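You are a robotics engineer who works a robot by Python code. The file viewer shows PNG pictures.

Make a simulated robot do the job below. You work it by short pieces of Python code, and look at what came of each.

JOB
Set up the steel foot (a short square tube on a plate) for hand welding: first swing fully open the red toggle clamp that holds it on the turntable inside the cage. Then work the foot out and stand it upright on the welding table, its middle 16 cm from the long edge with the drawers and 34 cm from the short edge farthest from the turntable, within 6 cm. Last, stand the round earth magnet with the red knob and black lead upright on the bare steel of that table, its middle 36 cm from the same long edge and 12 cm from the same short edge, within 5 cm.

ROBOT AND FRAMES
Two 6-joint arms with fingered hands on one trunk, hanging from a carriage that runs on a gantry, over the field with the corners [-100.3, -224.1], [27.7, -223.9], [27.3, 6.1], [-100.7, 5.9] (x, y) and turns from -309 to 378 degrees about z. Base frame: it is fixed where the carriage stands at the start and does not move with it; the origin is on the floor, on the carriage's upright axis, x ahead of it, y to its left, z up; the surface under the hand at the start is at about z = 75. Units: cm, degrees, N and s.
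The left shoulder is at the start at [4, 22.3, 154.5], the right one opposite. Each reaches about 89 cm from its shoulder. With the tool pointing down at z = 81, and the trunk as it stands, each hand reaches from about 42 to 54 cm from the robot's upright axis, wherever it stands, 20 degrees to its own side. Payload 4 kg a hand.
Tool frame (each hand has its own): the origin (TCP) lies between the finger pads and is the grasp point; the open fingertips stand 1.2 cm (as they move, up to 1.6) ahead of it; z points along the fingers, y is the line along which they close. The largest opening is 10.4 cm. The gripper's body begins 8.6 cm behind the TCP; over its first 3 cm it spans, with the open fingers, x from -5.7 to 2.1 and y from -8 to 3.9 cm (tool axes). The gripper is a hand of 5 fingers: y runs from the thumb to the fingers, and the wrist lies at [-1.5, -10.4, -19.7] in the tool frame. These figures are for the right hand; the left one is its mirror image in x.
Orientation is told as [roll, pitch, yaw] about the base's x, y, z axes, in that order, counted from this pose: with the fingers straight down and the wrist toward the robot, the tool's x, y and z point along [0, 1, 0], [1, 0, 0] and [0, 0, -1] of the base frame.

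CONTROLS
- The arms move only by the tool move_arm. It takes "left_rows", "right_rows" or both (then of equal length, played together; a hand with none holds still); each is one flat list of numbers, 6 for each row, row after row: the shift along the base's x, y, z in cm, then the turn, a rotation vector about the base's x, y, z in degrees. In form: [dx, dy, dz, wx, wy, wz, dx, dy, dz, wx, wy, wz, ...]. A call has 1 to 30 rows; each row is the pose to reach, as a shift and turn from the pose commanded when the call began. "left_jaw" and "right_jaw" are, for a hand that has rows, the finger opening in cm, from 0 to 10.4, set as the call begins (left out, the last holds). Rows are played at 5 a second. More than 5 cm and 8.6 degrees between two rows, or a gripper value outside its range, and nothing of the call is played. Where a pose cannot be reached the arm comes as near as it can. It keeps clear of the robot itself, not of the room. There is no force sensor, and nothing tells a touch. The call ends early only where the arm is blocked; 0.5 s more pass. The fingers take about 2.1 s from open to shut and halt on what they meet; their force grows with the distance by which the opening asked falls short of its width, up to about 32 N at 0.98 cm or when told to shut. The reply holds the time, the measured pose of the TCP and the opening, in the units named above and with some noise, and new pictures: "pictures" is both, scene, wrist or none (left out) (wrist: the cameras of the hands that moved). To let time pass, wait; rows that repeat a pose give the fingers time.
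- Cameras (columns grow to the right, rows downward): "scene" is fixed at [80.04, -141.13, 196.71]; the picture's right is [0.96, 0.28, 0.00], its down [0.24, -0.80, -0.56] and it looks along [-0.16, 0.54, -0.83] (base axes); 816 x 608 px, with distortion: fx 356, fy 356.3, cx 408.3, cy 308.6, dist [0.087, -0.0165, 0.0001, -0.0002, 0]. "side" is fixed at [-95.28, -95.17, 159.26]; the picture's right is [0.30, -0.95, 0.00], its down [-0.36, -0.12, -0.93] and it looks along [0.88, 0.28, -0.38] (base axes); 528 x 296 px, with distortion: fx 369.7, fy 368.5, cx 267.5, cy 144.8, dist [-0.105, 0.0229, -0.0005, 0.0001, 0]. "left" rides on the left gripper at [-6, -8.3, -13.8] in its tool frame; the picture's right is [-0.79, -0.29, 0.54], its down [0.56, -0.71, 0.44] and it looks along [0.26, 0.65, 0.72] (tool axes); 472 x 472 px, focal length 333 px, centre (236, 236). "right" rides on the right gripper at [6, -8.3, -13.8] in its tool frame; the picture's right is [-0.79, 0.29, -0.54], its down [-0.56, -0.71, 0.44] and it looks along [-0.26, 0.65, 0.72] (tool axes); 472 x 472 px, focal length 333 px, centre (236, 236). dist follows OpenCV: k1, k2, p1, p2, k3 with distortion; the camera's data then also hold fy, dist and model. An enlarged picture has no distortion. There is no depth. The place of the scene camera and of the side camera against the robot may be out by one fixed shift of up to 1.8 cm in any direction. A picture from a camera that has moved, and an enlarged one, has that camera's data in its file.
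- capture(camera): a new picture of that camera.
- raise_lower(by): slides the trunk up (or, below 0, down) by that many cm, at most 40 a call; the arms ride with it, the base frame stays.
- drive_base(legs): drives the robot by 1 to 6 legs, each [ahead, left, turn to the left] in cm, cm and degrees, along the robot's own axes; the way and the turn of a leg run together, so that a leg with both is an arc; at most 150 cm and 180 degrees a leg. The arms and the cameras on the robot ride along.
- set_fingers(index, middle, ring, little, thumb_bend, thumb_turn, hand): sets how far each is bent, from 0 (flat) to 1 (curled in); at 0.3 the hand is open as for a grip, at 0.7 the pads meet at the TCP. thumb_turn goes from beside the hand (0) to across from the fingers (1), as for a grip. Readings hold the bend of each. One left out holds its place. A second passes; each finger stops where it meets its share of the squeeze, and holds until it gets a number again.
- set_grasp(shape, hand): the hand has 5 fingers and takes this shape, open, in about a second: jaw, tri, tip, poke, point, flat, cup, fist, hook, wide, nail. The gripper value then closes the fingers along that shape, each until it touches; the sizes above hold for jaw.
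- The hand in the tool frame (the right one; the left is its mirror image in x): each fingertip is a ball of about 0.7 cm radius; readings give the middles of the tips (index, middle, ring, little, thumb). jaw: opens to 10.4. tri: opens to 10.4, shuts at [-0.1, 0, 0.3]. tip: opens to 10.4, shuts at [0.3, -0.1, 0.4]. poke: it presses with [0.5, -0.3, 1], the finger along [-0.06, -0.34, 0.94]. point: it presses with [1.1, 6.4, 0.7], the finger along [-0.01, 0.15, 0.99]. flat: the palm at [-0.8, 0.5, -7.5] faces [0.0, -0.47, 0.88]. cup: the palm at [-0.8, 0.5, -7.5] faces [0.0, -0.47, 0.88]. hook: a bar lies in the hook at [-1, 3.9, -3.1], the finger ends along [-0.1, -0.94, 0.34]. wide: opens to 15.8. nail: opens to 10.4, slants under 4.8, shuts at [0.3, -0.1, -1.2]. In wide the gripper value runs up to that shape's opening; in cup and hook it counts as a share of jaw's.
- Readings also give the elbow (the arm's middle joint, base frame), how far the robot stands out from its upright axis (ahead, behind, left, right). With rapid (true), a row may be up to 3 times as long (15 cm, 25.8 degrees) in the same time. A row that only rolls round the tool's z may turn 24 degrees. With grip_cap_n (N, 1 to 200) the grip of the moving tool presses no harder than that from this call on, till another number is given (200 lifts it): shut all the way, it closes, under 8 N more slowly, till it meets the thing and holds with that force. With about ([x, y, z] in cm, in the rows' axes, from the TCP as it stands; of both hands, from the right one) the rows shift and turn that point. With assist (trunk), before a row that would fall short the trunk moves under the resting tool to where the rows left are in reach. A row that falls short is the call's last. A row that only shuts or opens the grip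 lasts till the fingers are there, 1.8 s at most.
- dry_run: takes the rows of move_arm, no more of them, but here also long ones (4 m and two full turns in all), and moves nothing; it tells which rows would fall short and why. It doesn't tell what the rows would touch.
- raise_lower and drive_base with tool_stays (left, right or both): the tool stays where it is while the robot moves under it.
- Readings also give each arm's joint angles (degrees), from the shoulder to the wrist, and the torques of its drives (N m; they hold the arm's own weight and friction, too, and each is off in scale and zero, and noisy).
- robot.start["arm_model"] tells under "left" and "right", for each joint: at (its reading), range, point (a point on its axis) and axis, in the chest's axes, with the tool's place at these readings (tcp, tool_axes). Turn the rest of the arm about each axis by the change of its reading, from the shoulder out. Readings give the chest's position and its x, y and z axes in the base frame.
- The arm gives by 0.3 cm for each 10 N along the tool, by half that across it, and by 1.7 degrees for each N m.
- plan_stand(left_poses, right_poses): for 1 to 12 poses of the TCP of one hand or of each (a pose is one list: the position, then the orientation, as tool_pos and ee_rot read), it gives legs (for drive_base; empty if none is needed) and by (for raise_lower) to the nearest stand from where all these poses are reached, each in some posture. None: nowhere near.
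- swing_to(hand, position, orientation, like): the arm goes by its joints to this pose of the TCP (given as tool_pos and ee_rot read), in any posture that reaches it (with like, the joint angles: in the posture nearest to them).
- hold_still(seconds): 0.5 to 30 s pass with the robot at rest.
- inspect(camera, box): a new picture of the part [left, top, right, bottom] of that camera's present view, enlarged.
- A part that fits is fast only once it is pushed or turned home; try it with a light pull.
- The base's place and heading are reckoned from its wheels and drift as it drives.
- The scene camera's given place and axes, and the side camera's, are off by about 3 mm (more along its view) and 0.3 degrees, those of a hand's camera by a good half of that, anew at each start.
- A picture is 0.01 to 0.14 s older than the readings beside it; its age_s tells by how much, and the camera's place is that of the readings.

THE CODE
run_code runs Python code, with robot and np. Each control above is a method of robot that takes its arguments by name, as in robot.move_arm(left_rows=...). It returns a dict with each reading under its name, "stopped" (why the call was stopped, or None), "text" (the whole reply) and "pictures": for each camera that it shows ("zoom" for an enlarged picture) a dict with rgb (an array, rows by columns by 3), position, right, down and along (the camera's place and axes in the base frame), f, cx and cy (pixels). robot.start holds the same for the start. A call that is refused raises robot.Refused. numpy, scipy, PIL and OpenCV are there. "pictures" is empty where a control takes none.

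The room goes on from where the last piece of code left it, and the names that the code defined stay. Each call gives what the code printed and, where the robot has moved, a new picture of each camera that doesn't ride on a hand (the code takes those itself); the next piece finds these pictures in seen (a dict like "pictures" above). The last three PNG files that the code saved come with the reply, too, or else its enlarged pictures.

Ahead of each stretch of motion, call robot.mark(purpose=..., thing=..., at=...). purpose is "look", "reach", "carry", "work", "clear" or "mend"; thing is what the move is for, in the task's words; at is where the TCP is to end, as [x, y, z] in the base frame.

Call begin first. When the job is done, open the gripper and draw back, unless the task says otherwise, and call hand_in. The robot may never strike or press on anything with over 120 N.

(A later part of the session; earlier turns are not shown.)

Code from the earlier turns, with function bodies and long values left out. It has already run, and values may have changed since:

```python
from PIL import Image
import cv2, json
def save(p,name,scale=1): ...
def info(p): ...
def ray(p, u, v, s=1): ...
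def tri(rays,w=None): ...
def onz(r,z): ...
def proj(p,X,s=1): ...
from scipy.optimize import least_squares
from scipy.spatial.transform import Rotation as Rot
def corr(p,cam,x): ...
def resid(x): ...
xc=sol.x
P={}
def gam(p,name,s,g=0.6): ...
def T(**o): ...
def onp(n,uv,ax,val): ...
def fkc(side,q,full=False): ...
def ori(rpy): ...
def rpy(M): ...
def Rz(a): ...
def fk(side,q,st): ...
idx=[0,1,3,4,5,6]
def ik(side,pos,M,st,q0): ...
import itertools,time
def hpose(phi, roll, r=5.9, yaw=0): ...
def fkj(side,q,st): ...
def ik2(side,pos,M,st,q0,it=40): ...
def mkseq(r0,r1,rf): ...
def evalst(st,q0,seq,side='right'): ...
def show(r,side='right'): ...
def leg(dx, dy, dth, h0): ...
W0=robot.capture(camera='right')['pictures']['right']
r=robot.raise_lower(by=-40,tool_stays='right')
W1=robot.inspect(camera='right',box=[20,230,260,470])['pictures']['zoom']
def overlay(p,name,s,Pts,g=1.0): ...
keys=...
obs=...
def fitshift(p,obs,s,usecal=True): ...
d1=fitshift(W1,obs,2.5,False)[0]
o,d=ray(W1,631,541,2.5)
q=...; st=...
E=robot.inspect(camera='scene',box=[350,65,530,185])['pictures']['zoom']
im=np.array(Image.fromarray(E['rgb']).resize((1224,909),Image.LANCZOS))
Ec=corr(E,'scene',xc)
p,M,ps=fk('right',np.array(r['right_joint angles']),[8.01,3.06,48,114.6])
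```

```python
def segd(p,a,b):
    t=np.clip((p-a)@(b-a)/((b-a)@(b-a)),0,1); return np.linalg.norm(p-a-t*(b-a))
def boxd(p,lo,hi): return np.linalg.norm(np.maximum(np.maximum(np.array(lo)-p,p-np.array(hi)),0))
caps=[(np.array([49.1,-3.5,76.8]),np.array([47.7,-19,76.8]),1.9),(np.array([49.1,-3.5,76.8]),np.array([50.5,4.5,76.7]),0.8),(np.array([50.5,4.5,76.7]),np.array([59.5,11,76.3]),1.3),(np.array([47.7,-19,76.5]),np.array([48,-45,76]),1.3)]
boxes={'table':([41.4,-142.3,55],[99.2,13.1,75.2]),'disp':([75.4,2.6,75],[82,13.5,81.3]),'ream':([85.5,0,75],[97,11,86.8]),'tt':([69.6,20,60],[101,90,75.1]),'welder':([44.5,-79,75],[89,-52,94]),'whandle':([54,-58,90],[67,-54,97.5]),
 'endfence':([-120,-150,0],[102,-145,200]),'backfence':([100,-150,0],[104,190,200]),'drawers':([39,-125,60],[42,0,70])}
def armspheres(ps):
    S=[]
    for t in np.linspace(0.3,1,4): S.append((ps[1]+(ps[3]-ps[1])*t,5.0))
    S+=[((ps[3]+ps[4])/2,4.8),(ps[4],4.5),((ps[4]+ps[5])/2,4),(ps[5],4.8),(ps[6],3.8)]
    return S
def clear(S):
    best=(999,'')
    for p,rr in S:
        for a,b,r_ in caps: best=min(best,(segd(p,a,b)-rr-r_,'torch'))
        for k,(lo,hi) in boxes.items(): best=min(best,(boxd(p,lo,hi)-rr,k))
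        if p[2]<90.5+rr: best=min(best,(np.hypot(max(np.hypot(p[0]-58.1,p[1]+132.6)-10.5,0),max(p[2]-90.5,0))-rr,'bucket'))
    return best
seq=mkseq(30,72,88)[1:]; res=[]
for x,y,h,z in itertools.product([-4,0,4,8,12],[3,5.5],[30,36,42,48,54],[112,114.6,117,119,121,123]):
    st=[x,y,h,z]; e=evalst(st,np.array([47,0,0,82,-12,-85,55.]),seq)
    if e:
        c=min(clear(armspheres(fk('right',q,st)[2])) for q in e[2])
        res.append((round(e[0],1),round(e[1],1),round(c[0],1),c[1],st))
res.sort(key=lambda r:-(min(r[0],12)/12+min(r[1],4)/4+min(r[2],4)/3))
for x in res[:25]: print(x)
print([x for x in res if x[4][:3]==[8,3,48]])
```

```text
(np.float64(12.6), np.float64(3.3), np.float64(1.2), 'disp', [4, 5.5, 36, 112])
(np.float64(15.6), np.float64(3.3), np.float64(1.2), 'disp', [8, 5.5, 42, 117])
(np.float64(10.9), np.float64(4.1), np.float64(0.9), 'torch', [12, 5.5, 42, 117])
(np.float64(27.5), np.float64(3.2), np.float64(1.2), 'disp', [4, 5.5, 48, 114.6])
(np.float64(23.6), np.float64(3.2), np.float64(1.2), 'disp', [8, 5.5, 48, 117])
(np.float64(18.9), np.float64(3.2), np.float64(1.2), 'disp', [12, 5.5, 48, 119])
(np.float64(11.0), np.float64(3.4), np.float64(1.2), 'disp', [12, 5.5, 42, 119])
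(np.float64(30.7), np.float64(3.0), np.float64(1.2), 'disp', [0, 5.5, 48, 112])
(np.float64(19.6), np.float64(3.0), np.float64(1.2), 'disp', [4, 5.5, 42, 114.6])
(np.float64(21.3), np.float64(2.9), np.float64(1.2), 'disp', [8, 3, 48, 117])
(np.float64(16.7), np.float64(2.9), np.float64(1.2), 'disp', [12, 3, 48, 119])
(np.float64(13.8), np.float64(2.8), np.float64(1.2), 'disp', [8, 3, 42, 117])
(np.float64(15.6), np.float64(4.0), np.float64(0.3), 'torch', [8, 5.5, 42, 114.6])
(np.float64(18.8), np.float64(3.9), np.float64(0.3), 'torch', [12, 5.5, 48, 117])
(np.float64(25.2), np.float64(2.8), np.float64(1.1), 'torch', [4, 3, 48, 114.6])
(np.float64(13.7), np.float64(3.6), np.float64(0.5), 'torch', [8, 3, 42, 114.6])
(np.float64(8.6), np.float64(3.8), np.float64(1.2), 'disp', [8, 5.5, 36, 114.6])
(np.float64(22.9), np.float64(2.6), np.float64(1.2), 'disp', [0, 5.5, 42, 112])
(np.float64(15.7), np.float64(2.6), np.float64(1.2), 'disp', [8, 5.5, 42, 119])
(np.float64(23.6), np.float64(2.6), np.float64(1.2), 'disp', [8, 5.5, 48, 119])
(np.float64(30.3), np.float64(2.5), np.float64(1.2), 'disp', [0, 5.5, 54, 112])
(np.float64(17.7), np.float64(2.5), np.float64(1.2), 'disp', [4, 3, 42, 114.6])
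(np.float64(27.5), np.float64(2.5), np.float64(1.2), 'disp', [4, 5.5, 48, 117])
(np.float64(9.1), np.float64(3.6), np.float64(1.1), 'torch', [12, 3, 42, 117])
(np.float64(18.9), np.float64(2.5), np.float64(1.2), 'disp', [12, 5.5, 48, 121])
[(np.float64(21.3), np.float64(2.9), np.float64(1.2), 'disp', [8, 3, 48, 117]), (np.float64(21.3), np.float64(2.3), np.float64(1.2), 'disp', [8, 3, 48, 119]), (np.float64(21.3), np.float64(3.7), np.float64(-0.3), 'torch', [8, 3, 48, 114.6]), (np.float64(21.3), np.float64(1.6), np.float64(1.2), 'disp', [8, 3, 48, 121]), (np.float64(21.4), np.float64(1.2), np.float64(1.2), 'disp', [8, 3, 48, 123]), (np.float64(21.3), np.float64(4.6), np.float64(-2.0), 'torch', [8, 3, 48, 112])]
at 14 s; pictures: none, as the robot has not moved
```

```python
cmd={}
def sync(r,side='right'): cmd['p']=np.array(r[side+'_tool_pos'],float); cmd['M']=ori(r[side+'_ee_rot'])
def interp(a,b,n,ease=False):
    rv=Rot.from_matrix(b[1]@a[1].T).as_rotvec(); out=[]
    for i in range(1,n+1):
        t=i/n
        if ease=='out': t=1-(1-t)**1.7
        elif ease=='in': t=t**1.7
        elif ease: t=t*t*(3-2*t)
        out.append((a[0]+(b[0]-a[0])*t,Rot.from_rotvec(rv*t).as_matrix()@a[1]))
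    return out
def rows_of(path):
    rows=[]
    for p,M in path: rows+=[float(v) for v in np.r_[p-cmd['p'],np.degrees(Rot.from_matrix(M@cmd['M'].T).as_rotvec())]]
    return rows
def play(path,**kw):
    r=robot.move_arm(right_rows=rows_of(path),**kw)
    if r['stopped']: print(r['text']); sync(r)
    else: cmd['p'],cmd['M']=path[-1][0].copy(),path[-1][1].copy()
    show(r); print(' err',np.array(r['right_tool_pos'])-cmd['p'],np.degrees(Rot.from_matrix(ori(r['right_ee_rot'])@cmd['M'].T).as_rotvec()))
    return r
def cur(): return (cmd['p'].copy(),cmd['M'].copy())
H=np.array([76.0,38.1,89.4])+d1
G0=hpose(3.3,30,5.7)
robot.mark(purpose='reach',thing='red toggle clamp',at=[float(v) for v in G0[0]])
r=robot.raise_lower(by=4,tool_stays='right'); show(r); sync(r)
mid=(G0[0]-3.5*G0[1][:,2],G0[1])
path=interp(cur(),mid,5,'in')+interp(mid,G0,4,'out')
r=play(path,right_jaw=4.0)
print(r['right_fingertips'])
W2=robot.inspect(camera='right',box=[60,170,320,430])['pictures']['zoom']
overlay(W2,'r.png',2.2,{k:P[k]+d1 for k in keys},0.8)
E=robot.inspect(camera='scene',box=[480,105,540,165])['pictures']['zoom']; save(E,'z1.png',1.3)
```

```text
stopped None t 15.0 pos [76.35, 32.22, 105.15] rot [30.0, -0.1, -0.1] open 10.37
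 q [48.8, 3.9, 0.0, 93.8, -6.5, -97.2, 52.8] tq [27.81, 1.92, 0.87, 8.04, -0.79, 0.61, -0.11] elbow [47.5, 10.18, 97.97] base [8.23, 3.2, 48.2] chest [8.05, 3.07, 118.39]
stopped None t 17.3 pos [76.5, 37.41, 95.57] rot [30.0, -0.2, -0.1] open 3.84
 q [43.6, -1.4, 0.0, 81.8, -11.9, -80.3, 55.9] tq [28.19, 0.0, 0.87, 10.04, -0.98, 0.65, -0.08] elbow [43.85, 11.04, 95.47] base [8.23, 3.2, 48.2] chest [8.05, 3.08, 118.39]
 err [-0.08 -0.09 -0.05] [-0.  -0.2 -0.1]
[[0.78, 2.76, 0.43], [-1.01, 2.65, 0.4], [-2.81, 2.77, -0.04], [-4.89, 2.7, -1.25], [0.0, -2.67, 0.25]]
at 17 s; pictures: scene, side, r.png, z1.png
```

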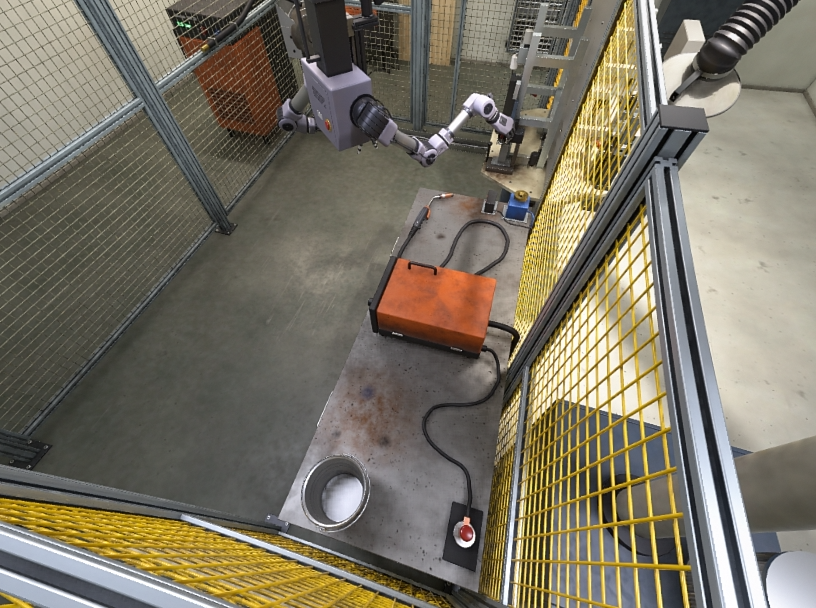

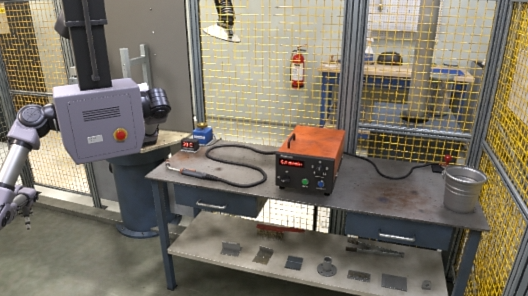

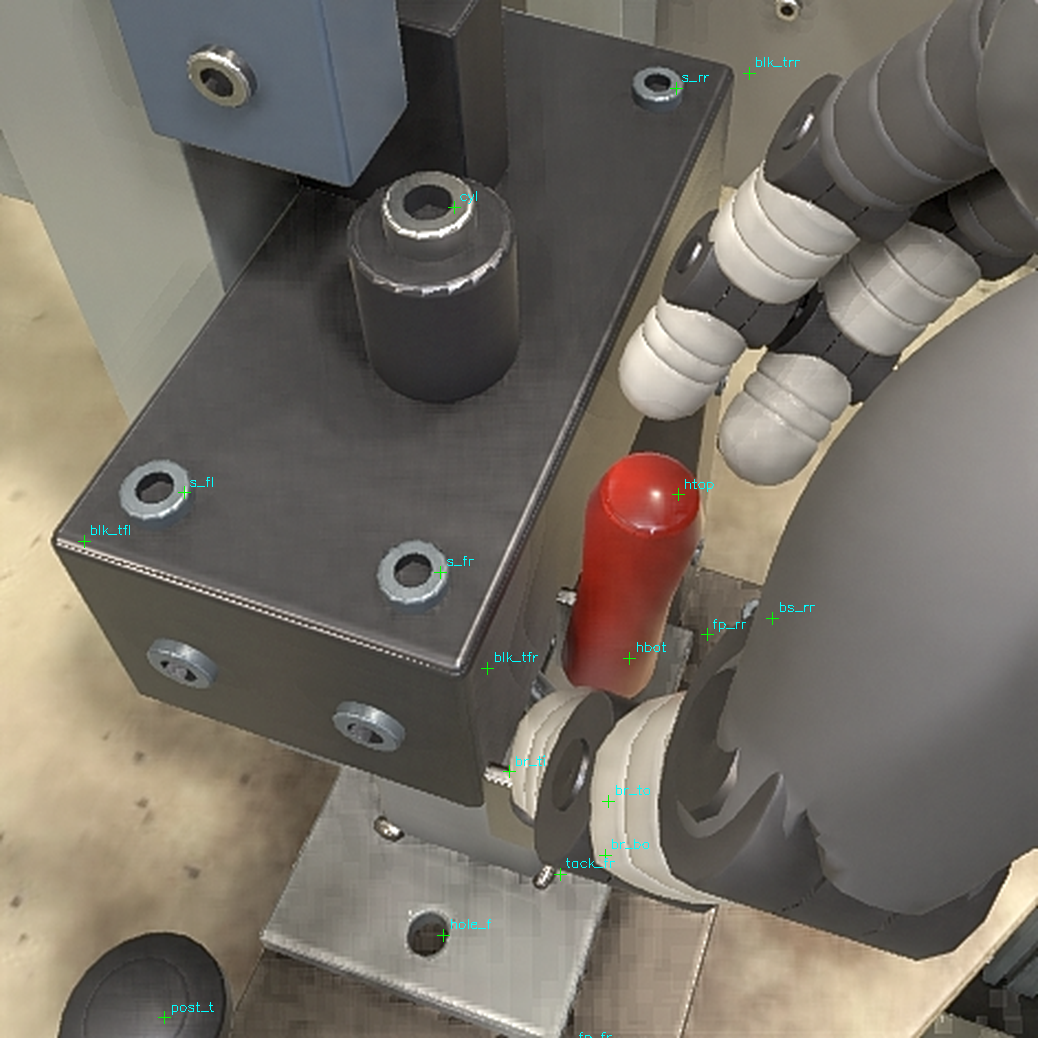

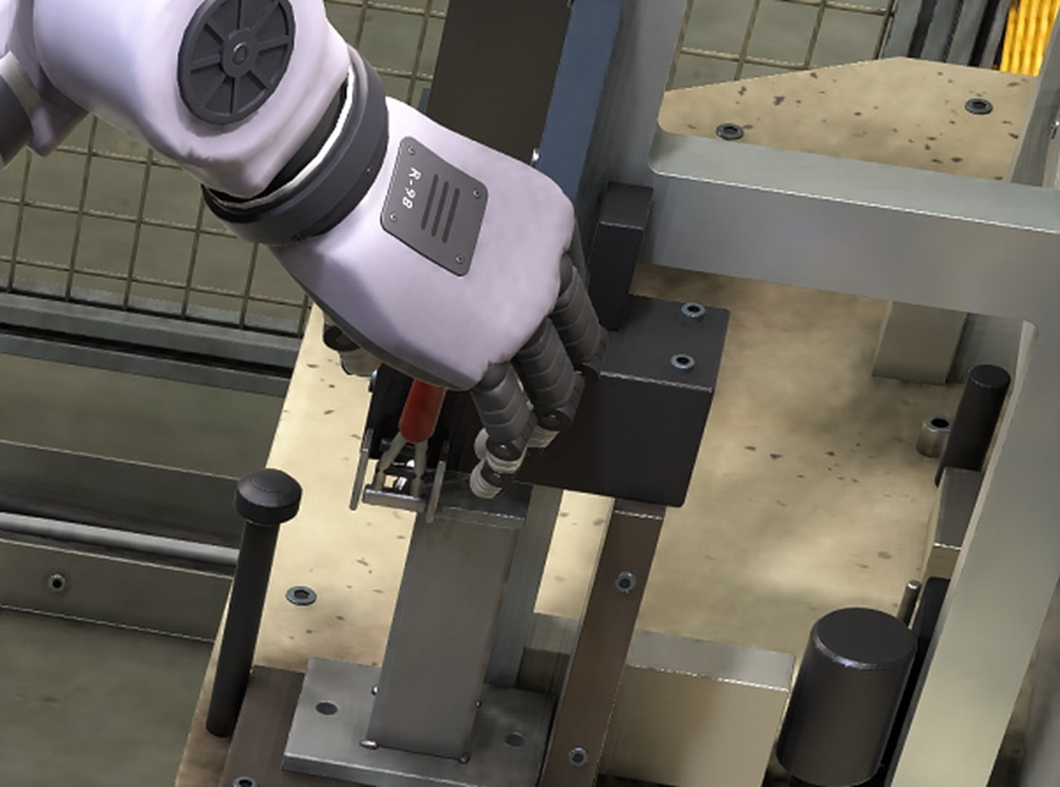

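```python
obs={'s_fr':(413,571),'s_fl':(154,488),'s_rr':(657,83),'cyl':(428,202),'blk_tfr':(461,671),'blk_tfl':(55,539),'blk_trr':(732,69),'hole_f':(428,934),'fp_fl':(263,935),'tack_fr':(543,877),'tack_fl':(389,828),'blk_bfl':(141,693)}
print(fitshift(W2,obs,2.2,True),fitshift(W2,obs,2.2,False))
print(info(W2))
W2b=robot.capture(camera='right')['pictures']['right']; print(info(W2b))
W2c=robot.inspect(camera='right',box=[60,170,320,430])['pictures']['zoom']; print(fitshift(W2c,obs,2.2,False))
print(np.abs(W2c['rgb'].astype(int)-W2['rgb']).mean())
tp=np.array(r['right_tool_pos']);Mm=ori(r['right_ee_rot'])
tips={f't{i}':tp+Mm@np.array(t) for i,t in enumerate(r['right_fingertips'])}
d2=fitshift(W2c,obs,2.2,False)[0]
overlay(W2c,'r.png',2.2,{**{k:P[k]+d2 for k in keys},**tips},0.8)
```

```text
(array([0.1 , 0.12, 0.19]), np.float64(2.301441321125627)) (array([0.17, 0.08, 0.23]), np.float64(2.4525717995263574))
{'position': array([ 68.25,  35.7 , 110.59]), 'right': array([ 0.29, -0.95,  0.08]), 'down': array([-0.7 , -0.26, -0.66]), 'along': array([ 0.65,  0.14, -0.75]), 'f': 603.9, 'cx': 319.5, 'cy': 119.8, 'age_s': 0.042}
{'position': array([ 68.25,  35.7 , 110.59]), 'right': array([ 0.29, -0.95,  0.08]), 'down': array([-0.7 , -0.26, -0.66]), 'along': array([ 0.65,  0.14, -0.75]), 'f': 332.6, 'cx': 236.0, 'cy': 236.0, 'age_s': 0.042}
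(array([0.17, 0.08, 0.23]), np.float64(2.4525717995263574))
0.97428450876185
at 17 s; pictures: r.png
```

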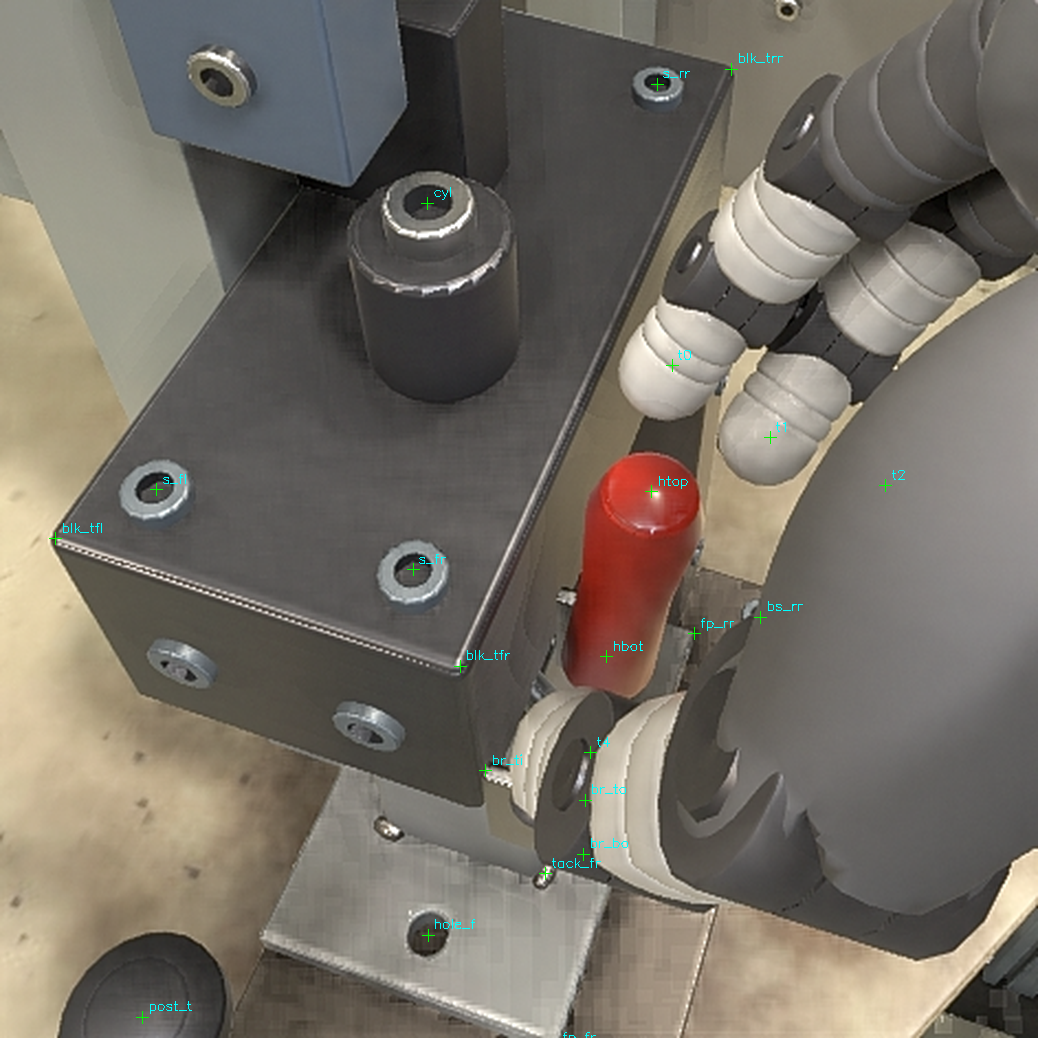

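```python
off=cmd['p']-np.array(r['right_tool_pos'])
H=np.array([76.0,38.1,89.4])+d2+off
G0=hpose(3.3,30,5.7); print(H,G0[0]-cmd['p'])
r=play([G0,G0,G0,G0],right_jaw=0)
print(r['right_fingertips'],r['right_bend'])
W3=robot.inspect(camera='right',box=[60,170,320,430])['pictures']['zoom']; gam(W3,'r.png',2.2,0.8)
```

```text
[76.25 38.27 89.69] [-0.03  0.4   0.13]
stopped None t 18.5 pos [76.52, 37.89, 95.76] rot [30.0, -0.2, -0.1] open 1.27
 q [44.2, -1.7, 0.0, 81.0, -12.3, -80.1, 56.0] tq [27.7, 0.59, 0.79, 9.72, -0.89, 0.64, -0.08] elbow [43.73, 11.23, 95.85] base [8.23, 3.2, 48.2] chest [8.06, 3.07, 118.39]
 err [-0.03 -0.01  0.  ] [-0.  -0.2 -0.1]
[[0.75, 1.22, 0.33], [-1.01, 1.0, 0.42], [-2.69, 1.24, -0.01], [-4.53, 1.37, -1.18], [0.01, -1.57, 0.31]] [0.66, 0.67, 0.66, 0.66, 0.63, 1.0]
at 19 s; pictures: scene, side, r.png
```

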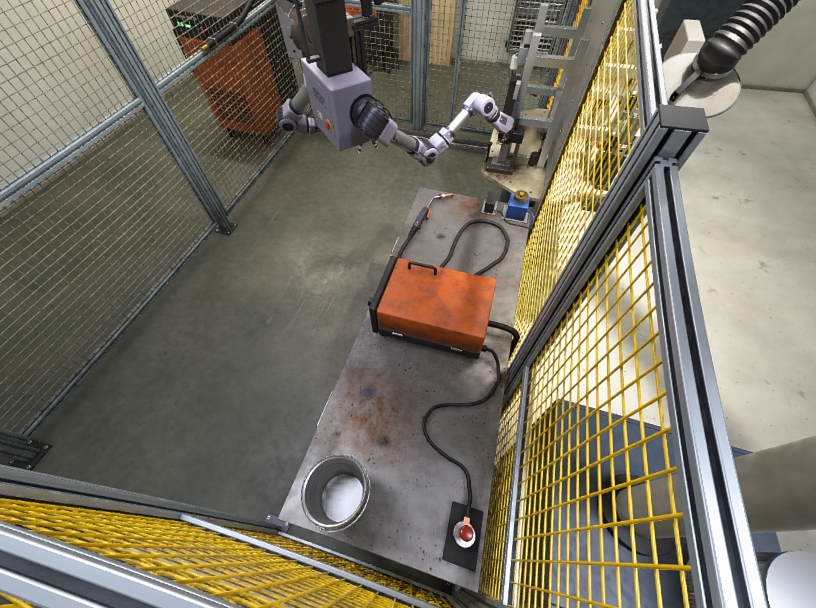

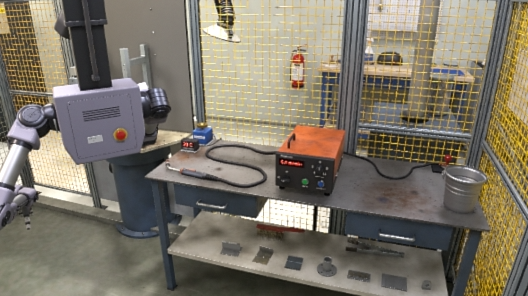

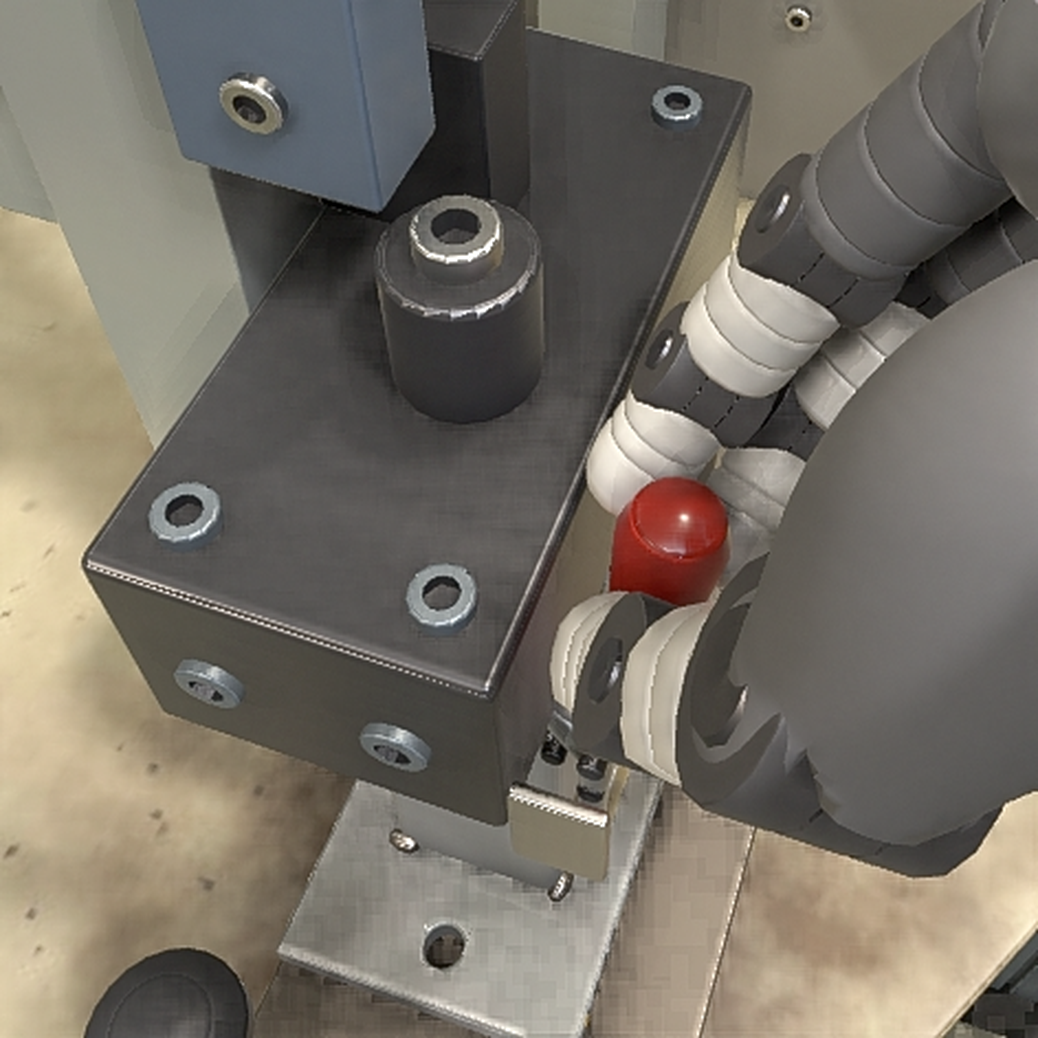

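```python
def hp(phi): return hpose(phi,min(30+(phi-3.3)*0.5,78),5.7)
robot.mark(purpose='work',thing='red toggle clamp',at=[float(v) for v in hp(90)[0]])
r=play([hp(a) for a in (6,10,15,21,28,35,42,48,52)])
print(r['right_fingertips'],r['right_bend'])
W4=robot.capture(camera='right')['pictures']['right']; gam(W4,'r.png',2.2,0.8)
E=robot.inspect(camera='scene',box=[480,115,540,175])['pictures']['zoom']; save(E,'z1.png',1.3)
```

```text
stopped None t 20.9 pos [76.46, 33.67, 93.59] rot [54.7, -0.1, 0.1] open 0.29
 q [25.8, 9.2, 0.0, 97.7, 7.9, -60.7, 68.9] tq [20.44, 6.05, 0.74, 9.28, -1.44, 0.5, -0.15] elbow [43.0, 0.11, 89.08] base [8.23, 3.2, 48.2] chest [8.0, 3.11, 118.39]
 err [-0.09  0.09  0.07] [ 0.35 -0.1   0.1 ]
[[0.6, 0.25, 0.16], [-1.03, 1.09, 0.52], [-2.63, 0.18, 0.05], [-4.38, 0.42, -1.23], [-0.05, -0.9, 0.1]] [0.72, 0.66, 0.71, 0.71, 0.66, 1.0]
at 21 s; pictures: scene, side, r.png, z1.png
```

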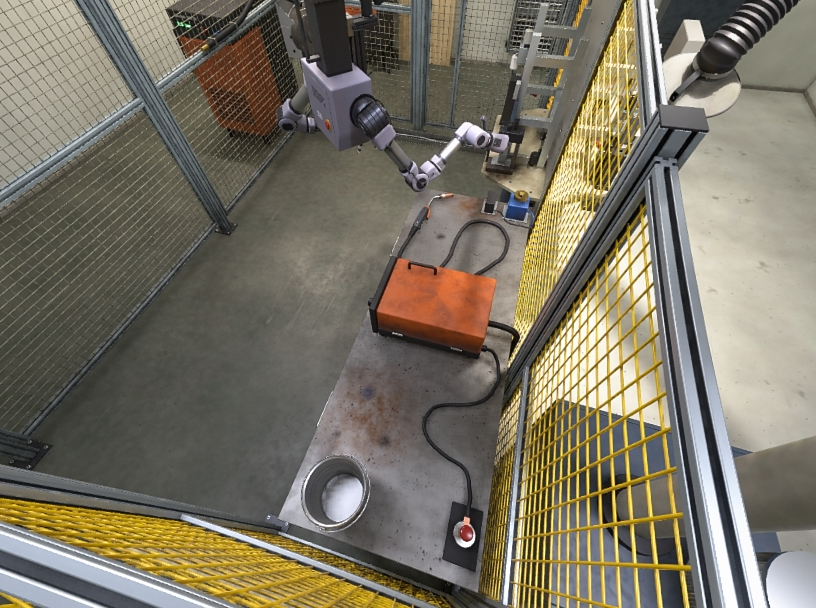

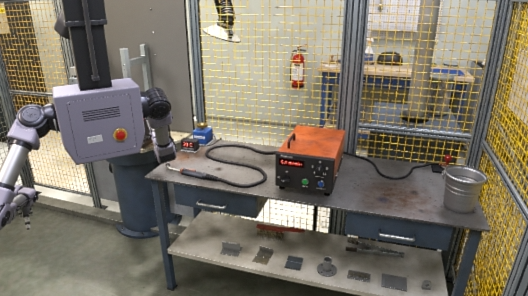

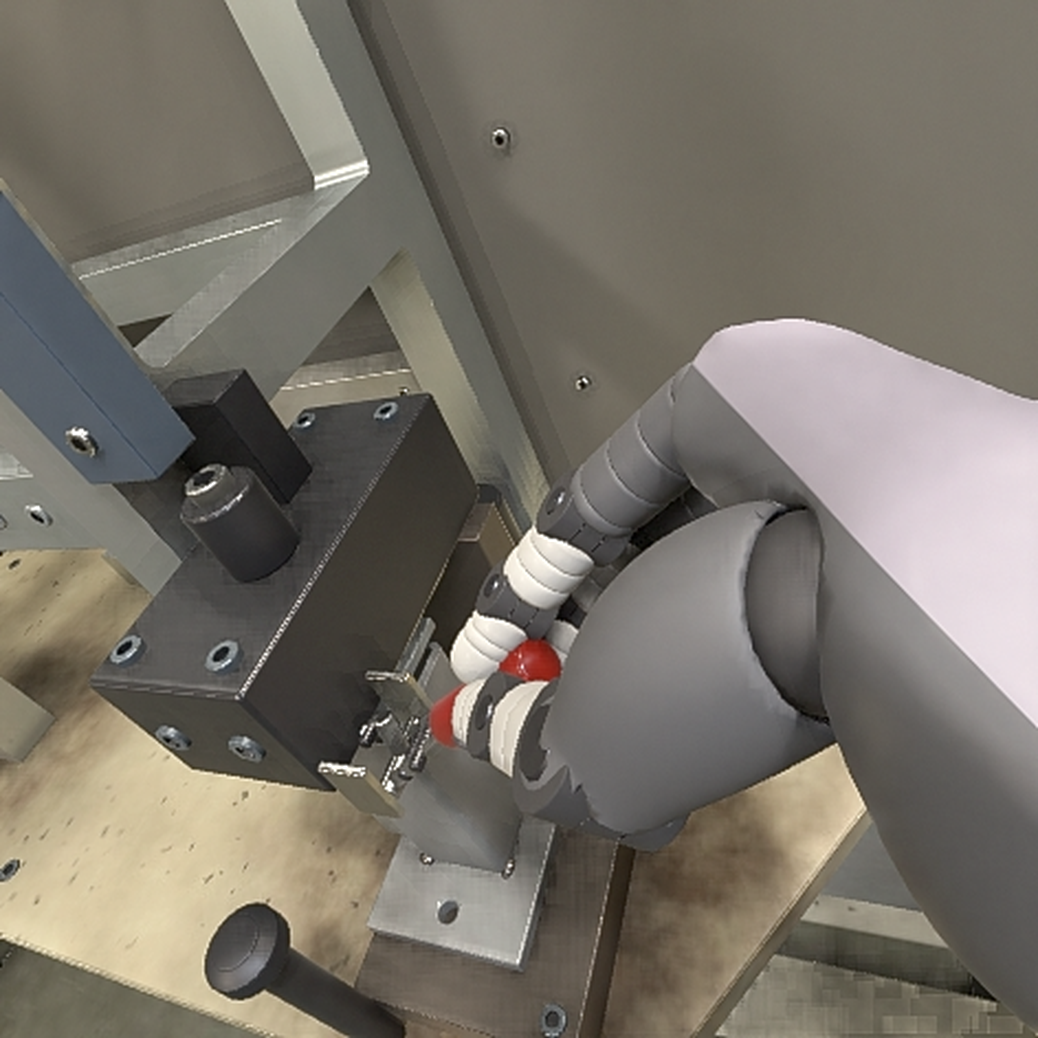

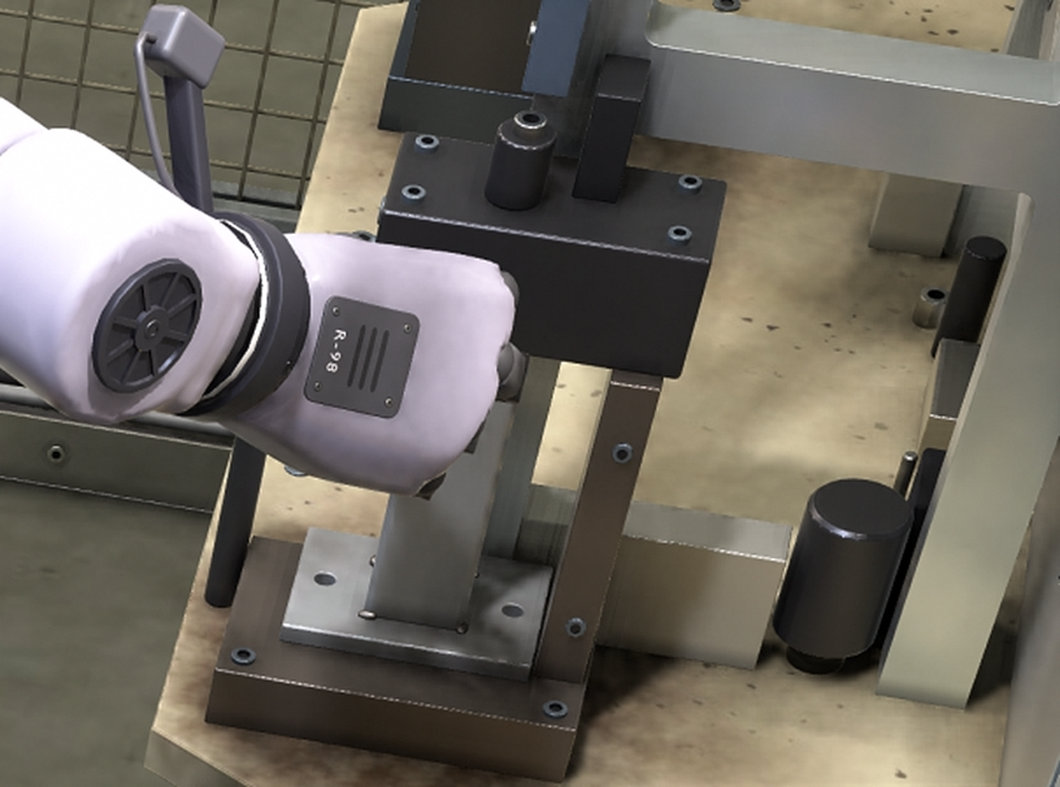

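```python
obs={'s_fr':(222,655),'s_fl':(125,649),'s_rr':(385,410),'cyl':(204,478),'blk_tfr':(243,697),'blk_tfl':(93,683),'blk_trr':(428,395),'hole_f':(448,911),'fp_fl':(369,922),'fp_fr':(521,963),'tack_fr':(509,868),'tack_fl':(427,859),'bs_fr':(553,1018)}
d3,e=fitshift(W4,obs,2.2,False);print(d3,e)
def hang(p,uv,s,d,x=76.4):
    o,dd=ray(p,*uv,s); X=o+dd*(x+d[0]-o[0])/dd[0]-d-np.array([76,38.1,89.4]); return X,np.degrees(np.arctan2(-X[1],X[2])),np.hypot(X[1],X[2])
print(hang(W4,(534,664),2.2,d3)); print(hang(W4,(440,720),2.2,d3,76.15))
W5=robot.inspect(camera='right',box=[130,260,290,420])['pictures']['zoom']; gam(W5,'r.png',2.2,0.7)
```

```text
[0.15 0.01 0.16] 1.5870864259407493
(array([ 0.4 , -5.3 ,  4.17]), np.float64(51.80206173351871), np.float64(6.738073738463266))
(array([ 0.15, -1.72,  1.64]), np.float64(46.20690150685204), np.float64(2.375889025482843))
at 21 s; pictures: r.png
```

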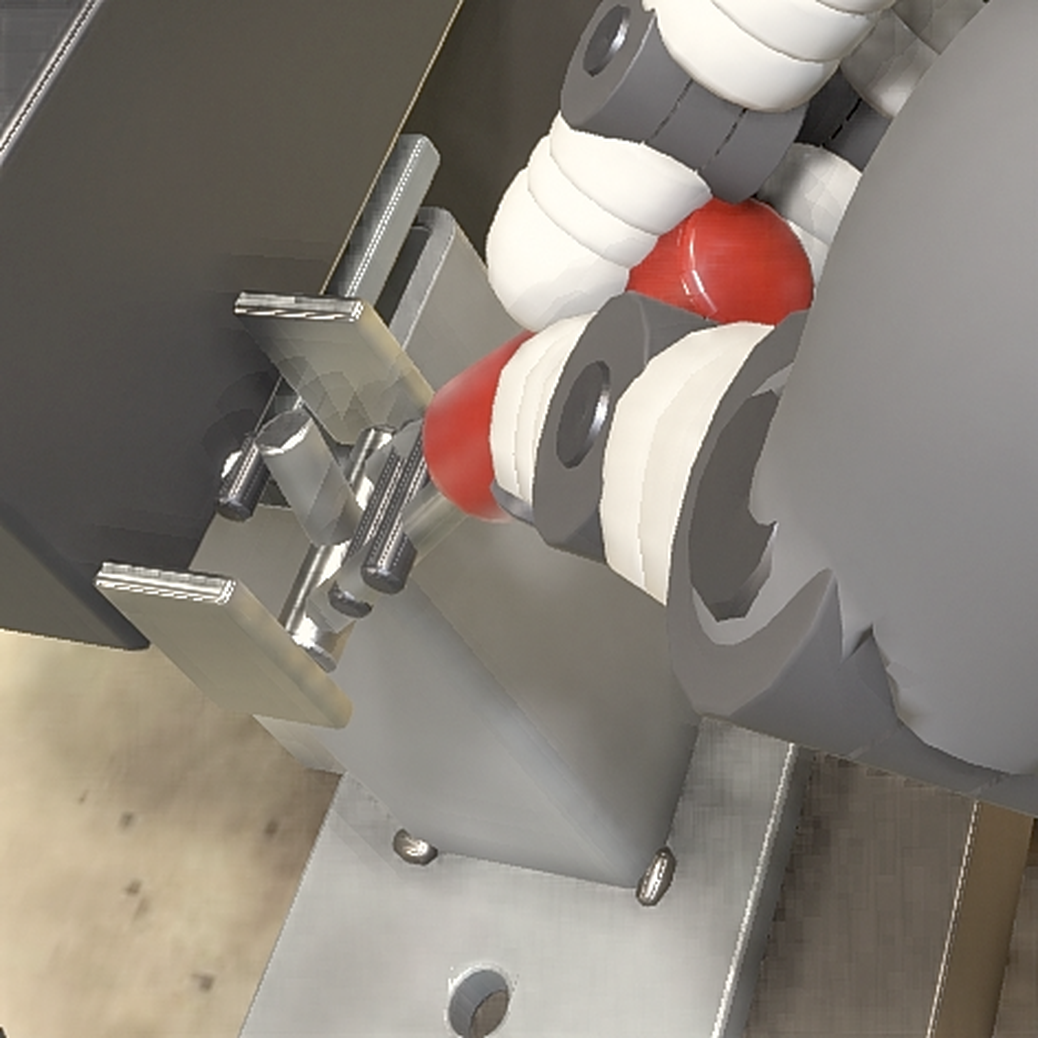

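```python
def tang(r,phi):
    e=np.array(r['right_tool_pos'])-cmd['p']; t=np.array([0,-np.cos(np.radians(phi)),-np.sin(np.radians(phi))]); return e@t
r=play([hp(a) for a in (57,63,68)]); print('lag',tang(r,68),r['right_fingertips'])
W5=robot.inspect(camera='right',box=[110,250,310,450])['pictures']['zoom']; gam(W5,'r.png',2.2,0.7)
```

```text
stopped None t 21.9 pos [76.43, 32.95, 92.22] rot [62.9, 0.3, 0.0] open 0.27
 q [20.5, 11.7, 0.0, 98.0, 12.6, -49.8, 72.9] tq [18.45, 6.35, 0.97, 8.09, -1.2, 0.34, -0.27] elbow [42.46, -2.74, 87.81] base [8.23, 3.21, 48.2] chest [8.02, 3.1, 118.39]
 err [-0.12  0.21  0.1 ] [ 0.55  0.3  -0.  ]
lag -0.17248447233542666 [[0.58, 0.2, 0.28], [-1.03, 1.03, 0.59], [-2.54, 0.17, 0.14], [-4.35, 0.25, -1.21], [0.17, -0.85, 0.08]]
at 22 s; pictures: scene, side, r.png
```

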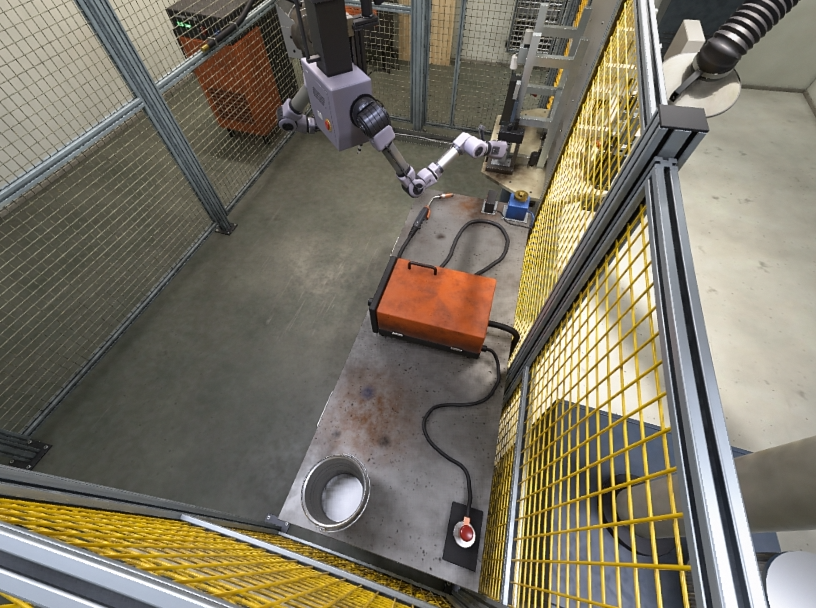

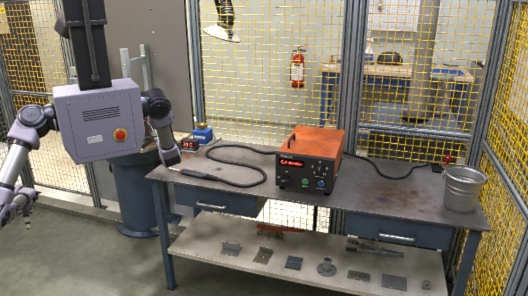

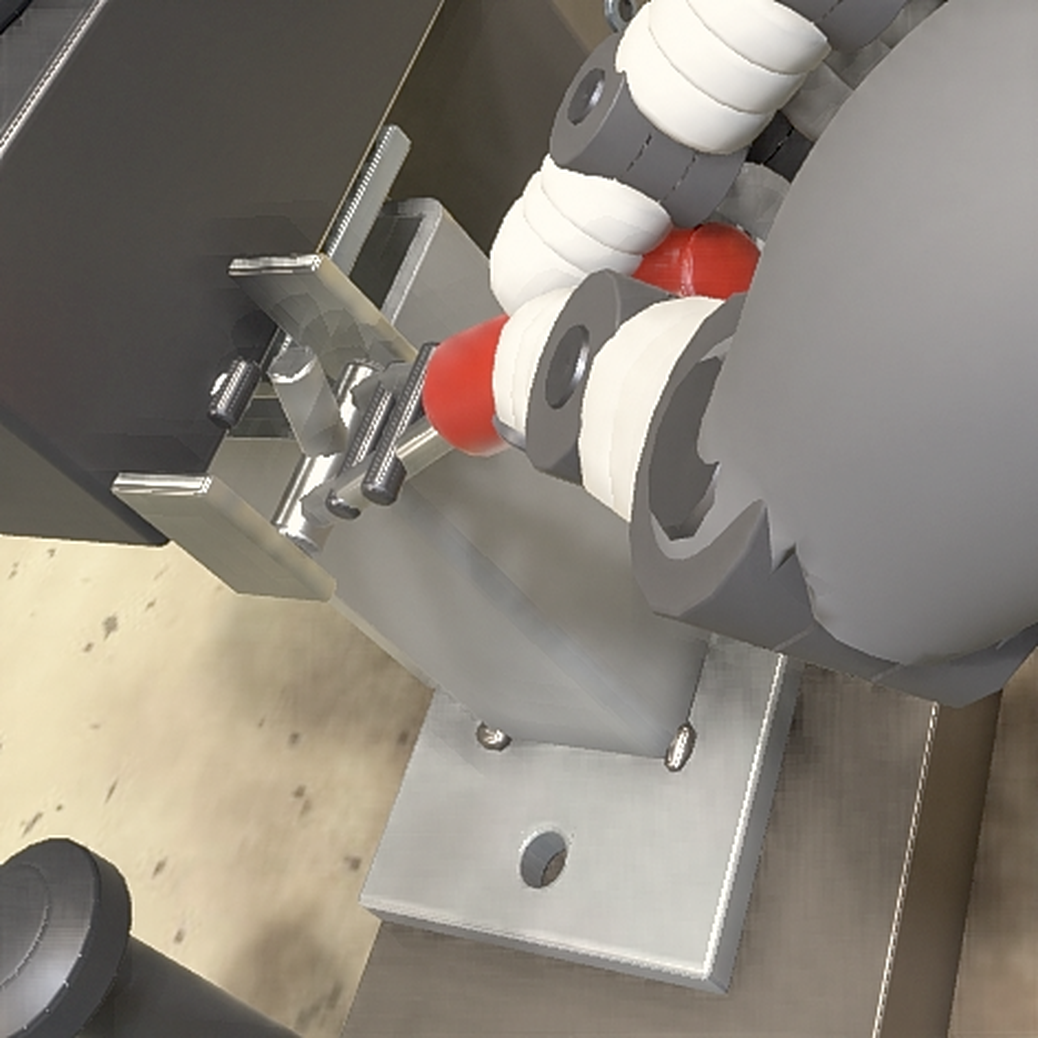

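```python
def hp(phi): return hpose(phi,min(30+(phi-3.3)*0.5,78),5.55)
r=play([hp(a) for a in (73,79,84)]); print('lag',tang(r,84),r['right_fingertips'])
W6=robot.inspect(camera='right',box=[110,250,310,450])['pictures']['zoom']; gam(W6,'r.png',2.2,0.7)
```

```text
stopped None t 22.8 pos [76.55, 32.79, 91.85] rot [71.6, -0.8, 0.1] open 0.13
 q [17.0, 12.8, 0.0, 96.6, 16.4, -37.6, 75.0] tq [1.65, 6.85, 0.82, -4.87, -1.35, -2.77, -1.06] elbow [41.34, -4.54, 87.1] base [8.22, 3.21, 48.2] chest [8.14, 3.18, 118.33]
 err [-0.    0.32  1.32] [ 1.25 -0.8   0.11]
lag -1.3501367010643952 [[0.48, 0.08, 0.17], [-1.03, 1.01, 0.38], [-2.59, -0.04, 0.15], [-4.29, 0.13, -1.22], [0.45, -0.75, 0.1]]
at 23 s; pictures: scene, side, r.png
```

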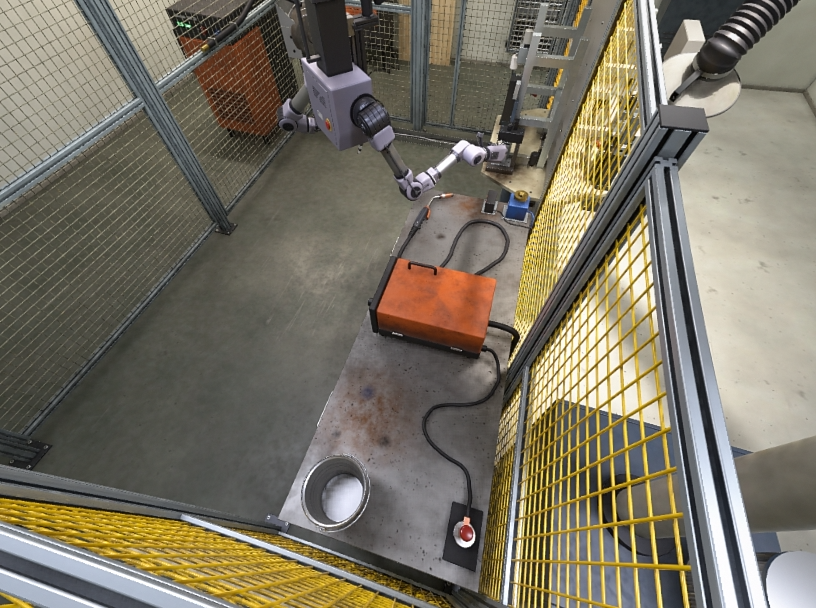

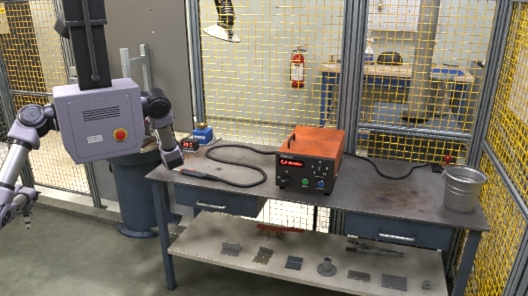

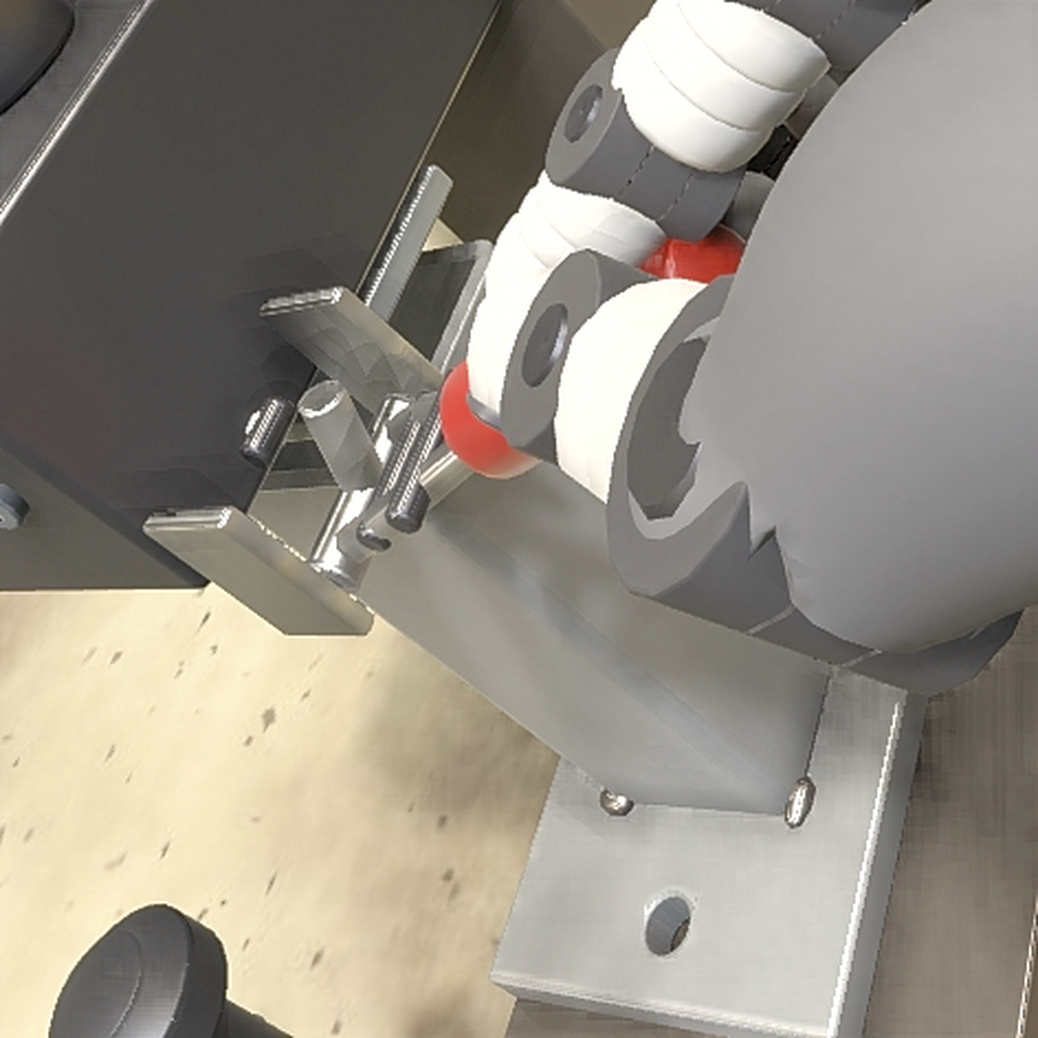

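```python
q=np.array(r['right_joint angles']); _,_,J=fkj('right',q,None)
dt=(np.array([1.65,6.85,0.82,-4.87,-1.35,-2.77,-1.06])-np.array([17.5,6.35,0.97,8.09,-1.2,0.4,-0.2]))[idx]
print('force',Rz(48)@np.linalg.lstsq(J[:3].T/100,dt,rcond=None)[0])
def toolray(p,uv,s):
    u=(uv[0]+.5)/s-.5;v=(uv[1]+.5)/s-.5
    d=np.array([-0.26,0.65,0.72])+(u-p['cx'])/p['f']*np.array([-0.79,0.29,-0.54])+(v-p['cy'])/p['f']*np.array([-0.56,-0.71,0.44])
    return np.array([6,-8.3,-13.8]),d
def onx(rr,x): return rr[0]+rr[1]*(x-rr[0][0])/rr[1][0]
print('op3.84 tip',onx(toolray(W2,(672,366),2.2),0.78),'DIP',onx(toolray(W2,(690,255),2.2),1.6),'PIP',onx(toolray(W2,(798,127),2.2),1.8))
print('op10.4 tip',onx(toolray(W0,(478,440),2),1.1),'DIP',onx(toolray(W0,(484,415),2),1.85),'PIP',onx(toolray(W0,(528,383),2),1.95))
print('thumb IP 3.84',onx(toolray(W2,(570,775),2.2),0.95),'10.4',onx(toolray(W0,(373,820),2),0.95))
```

```text
force [  4.16  -3.99 -24.11]
op3.84 tip [0.78 2.51 0.28] DIP [ 1.6   3.26 -0.99] PIP [ 1.8   3.79 -3.46]
op10.4 tip [1.1  5.78 0.42] DIP [ 1.85  4.9  -1.41] PIP [ 1.95  4.14 -3.85]
thumb IP 3.84 [ 0.95 -3.86 -1.77] 10.4 [ 0.95 -5.56 -1.82]
at 23 s; pictures: none, as the robot has not moved
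```

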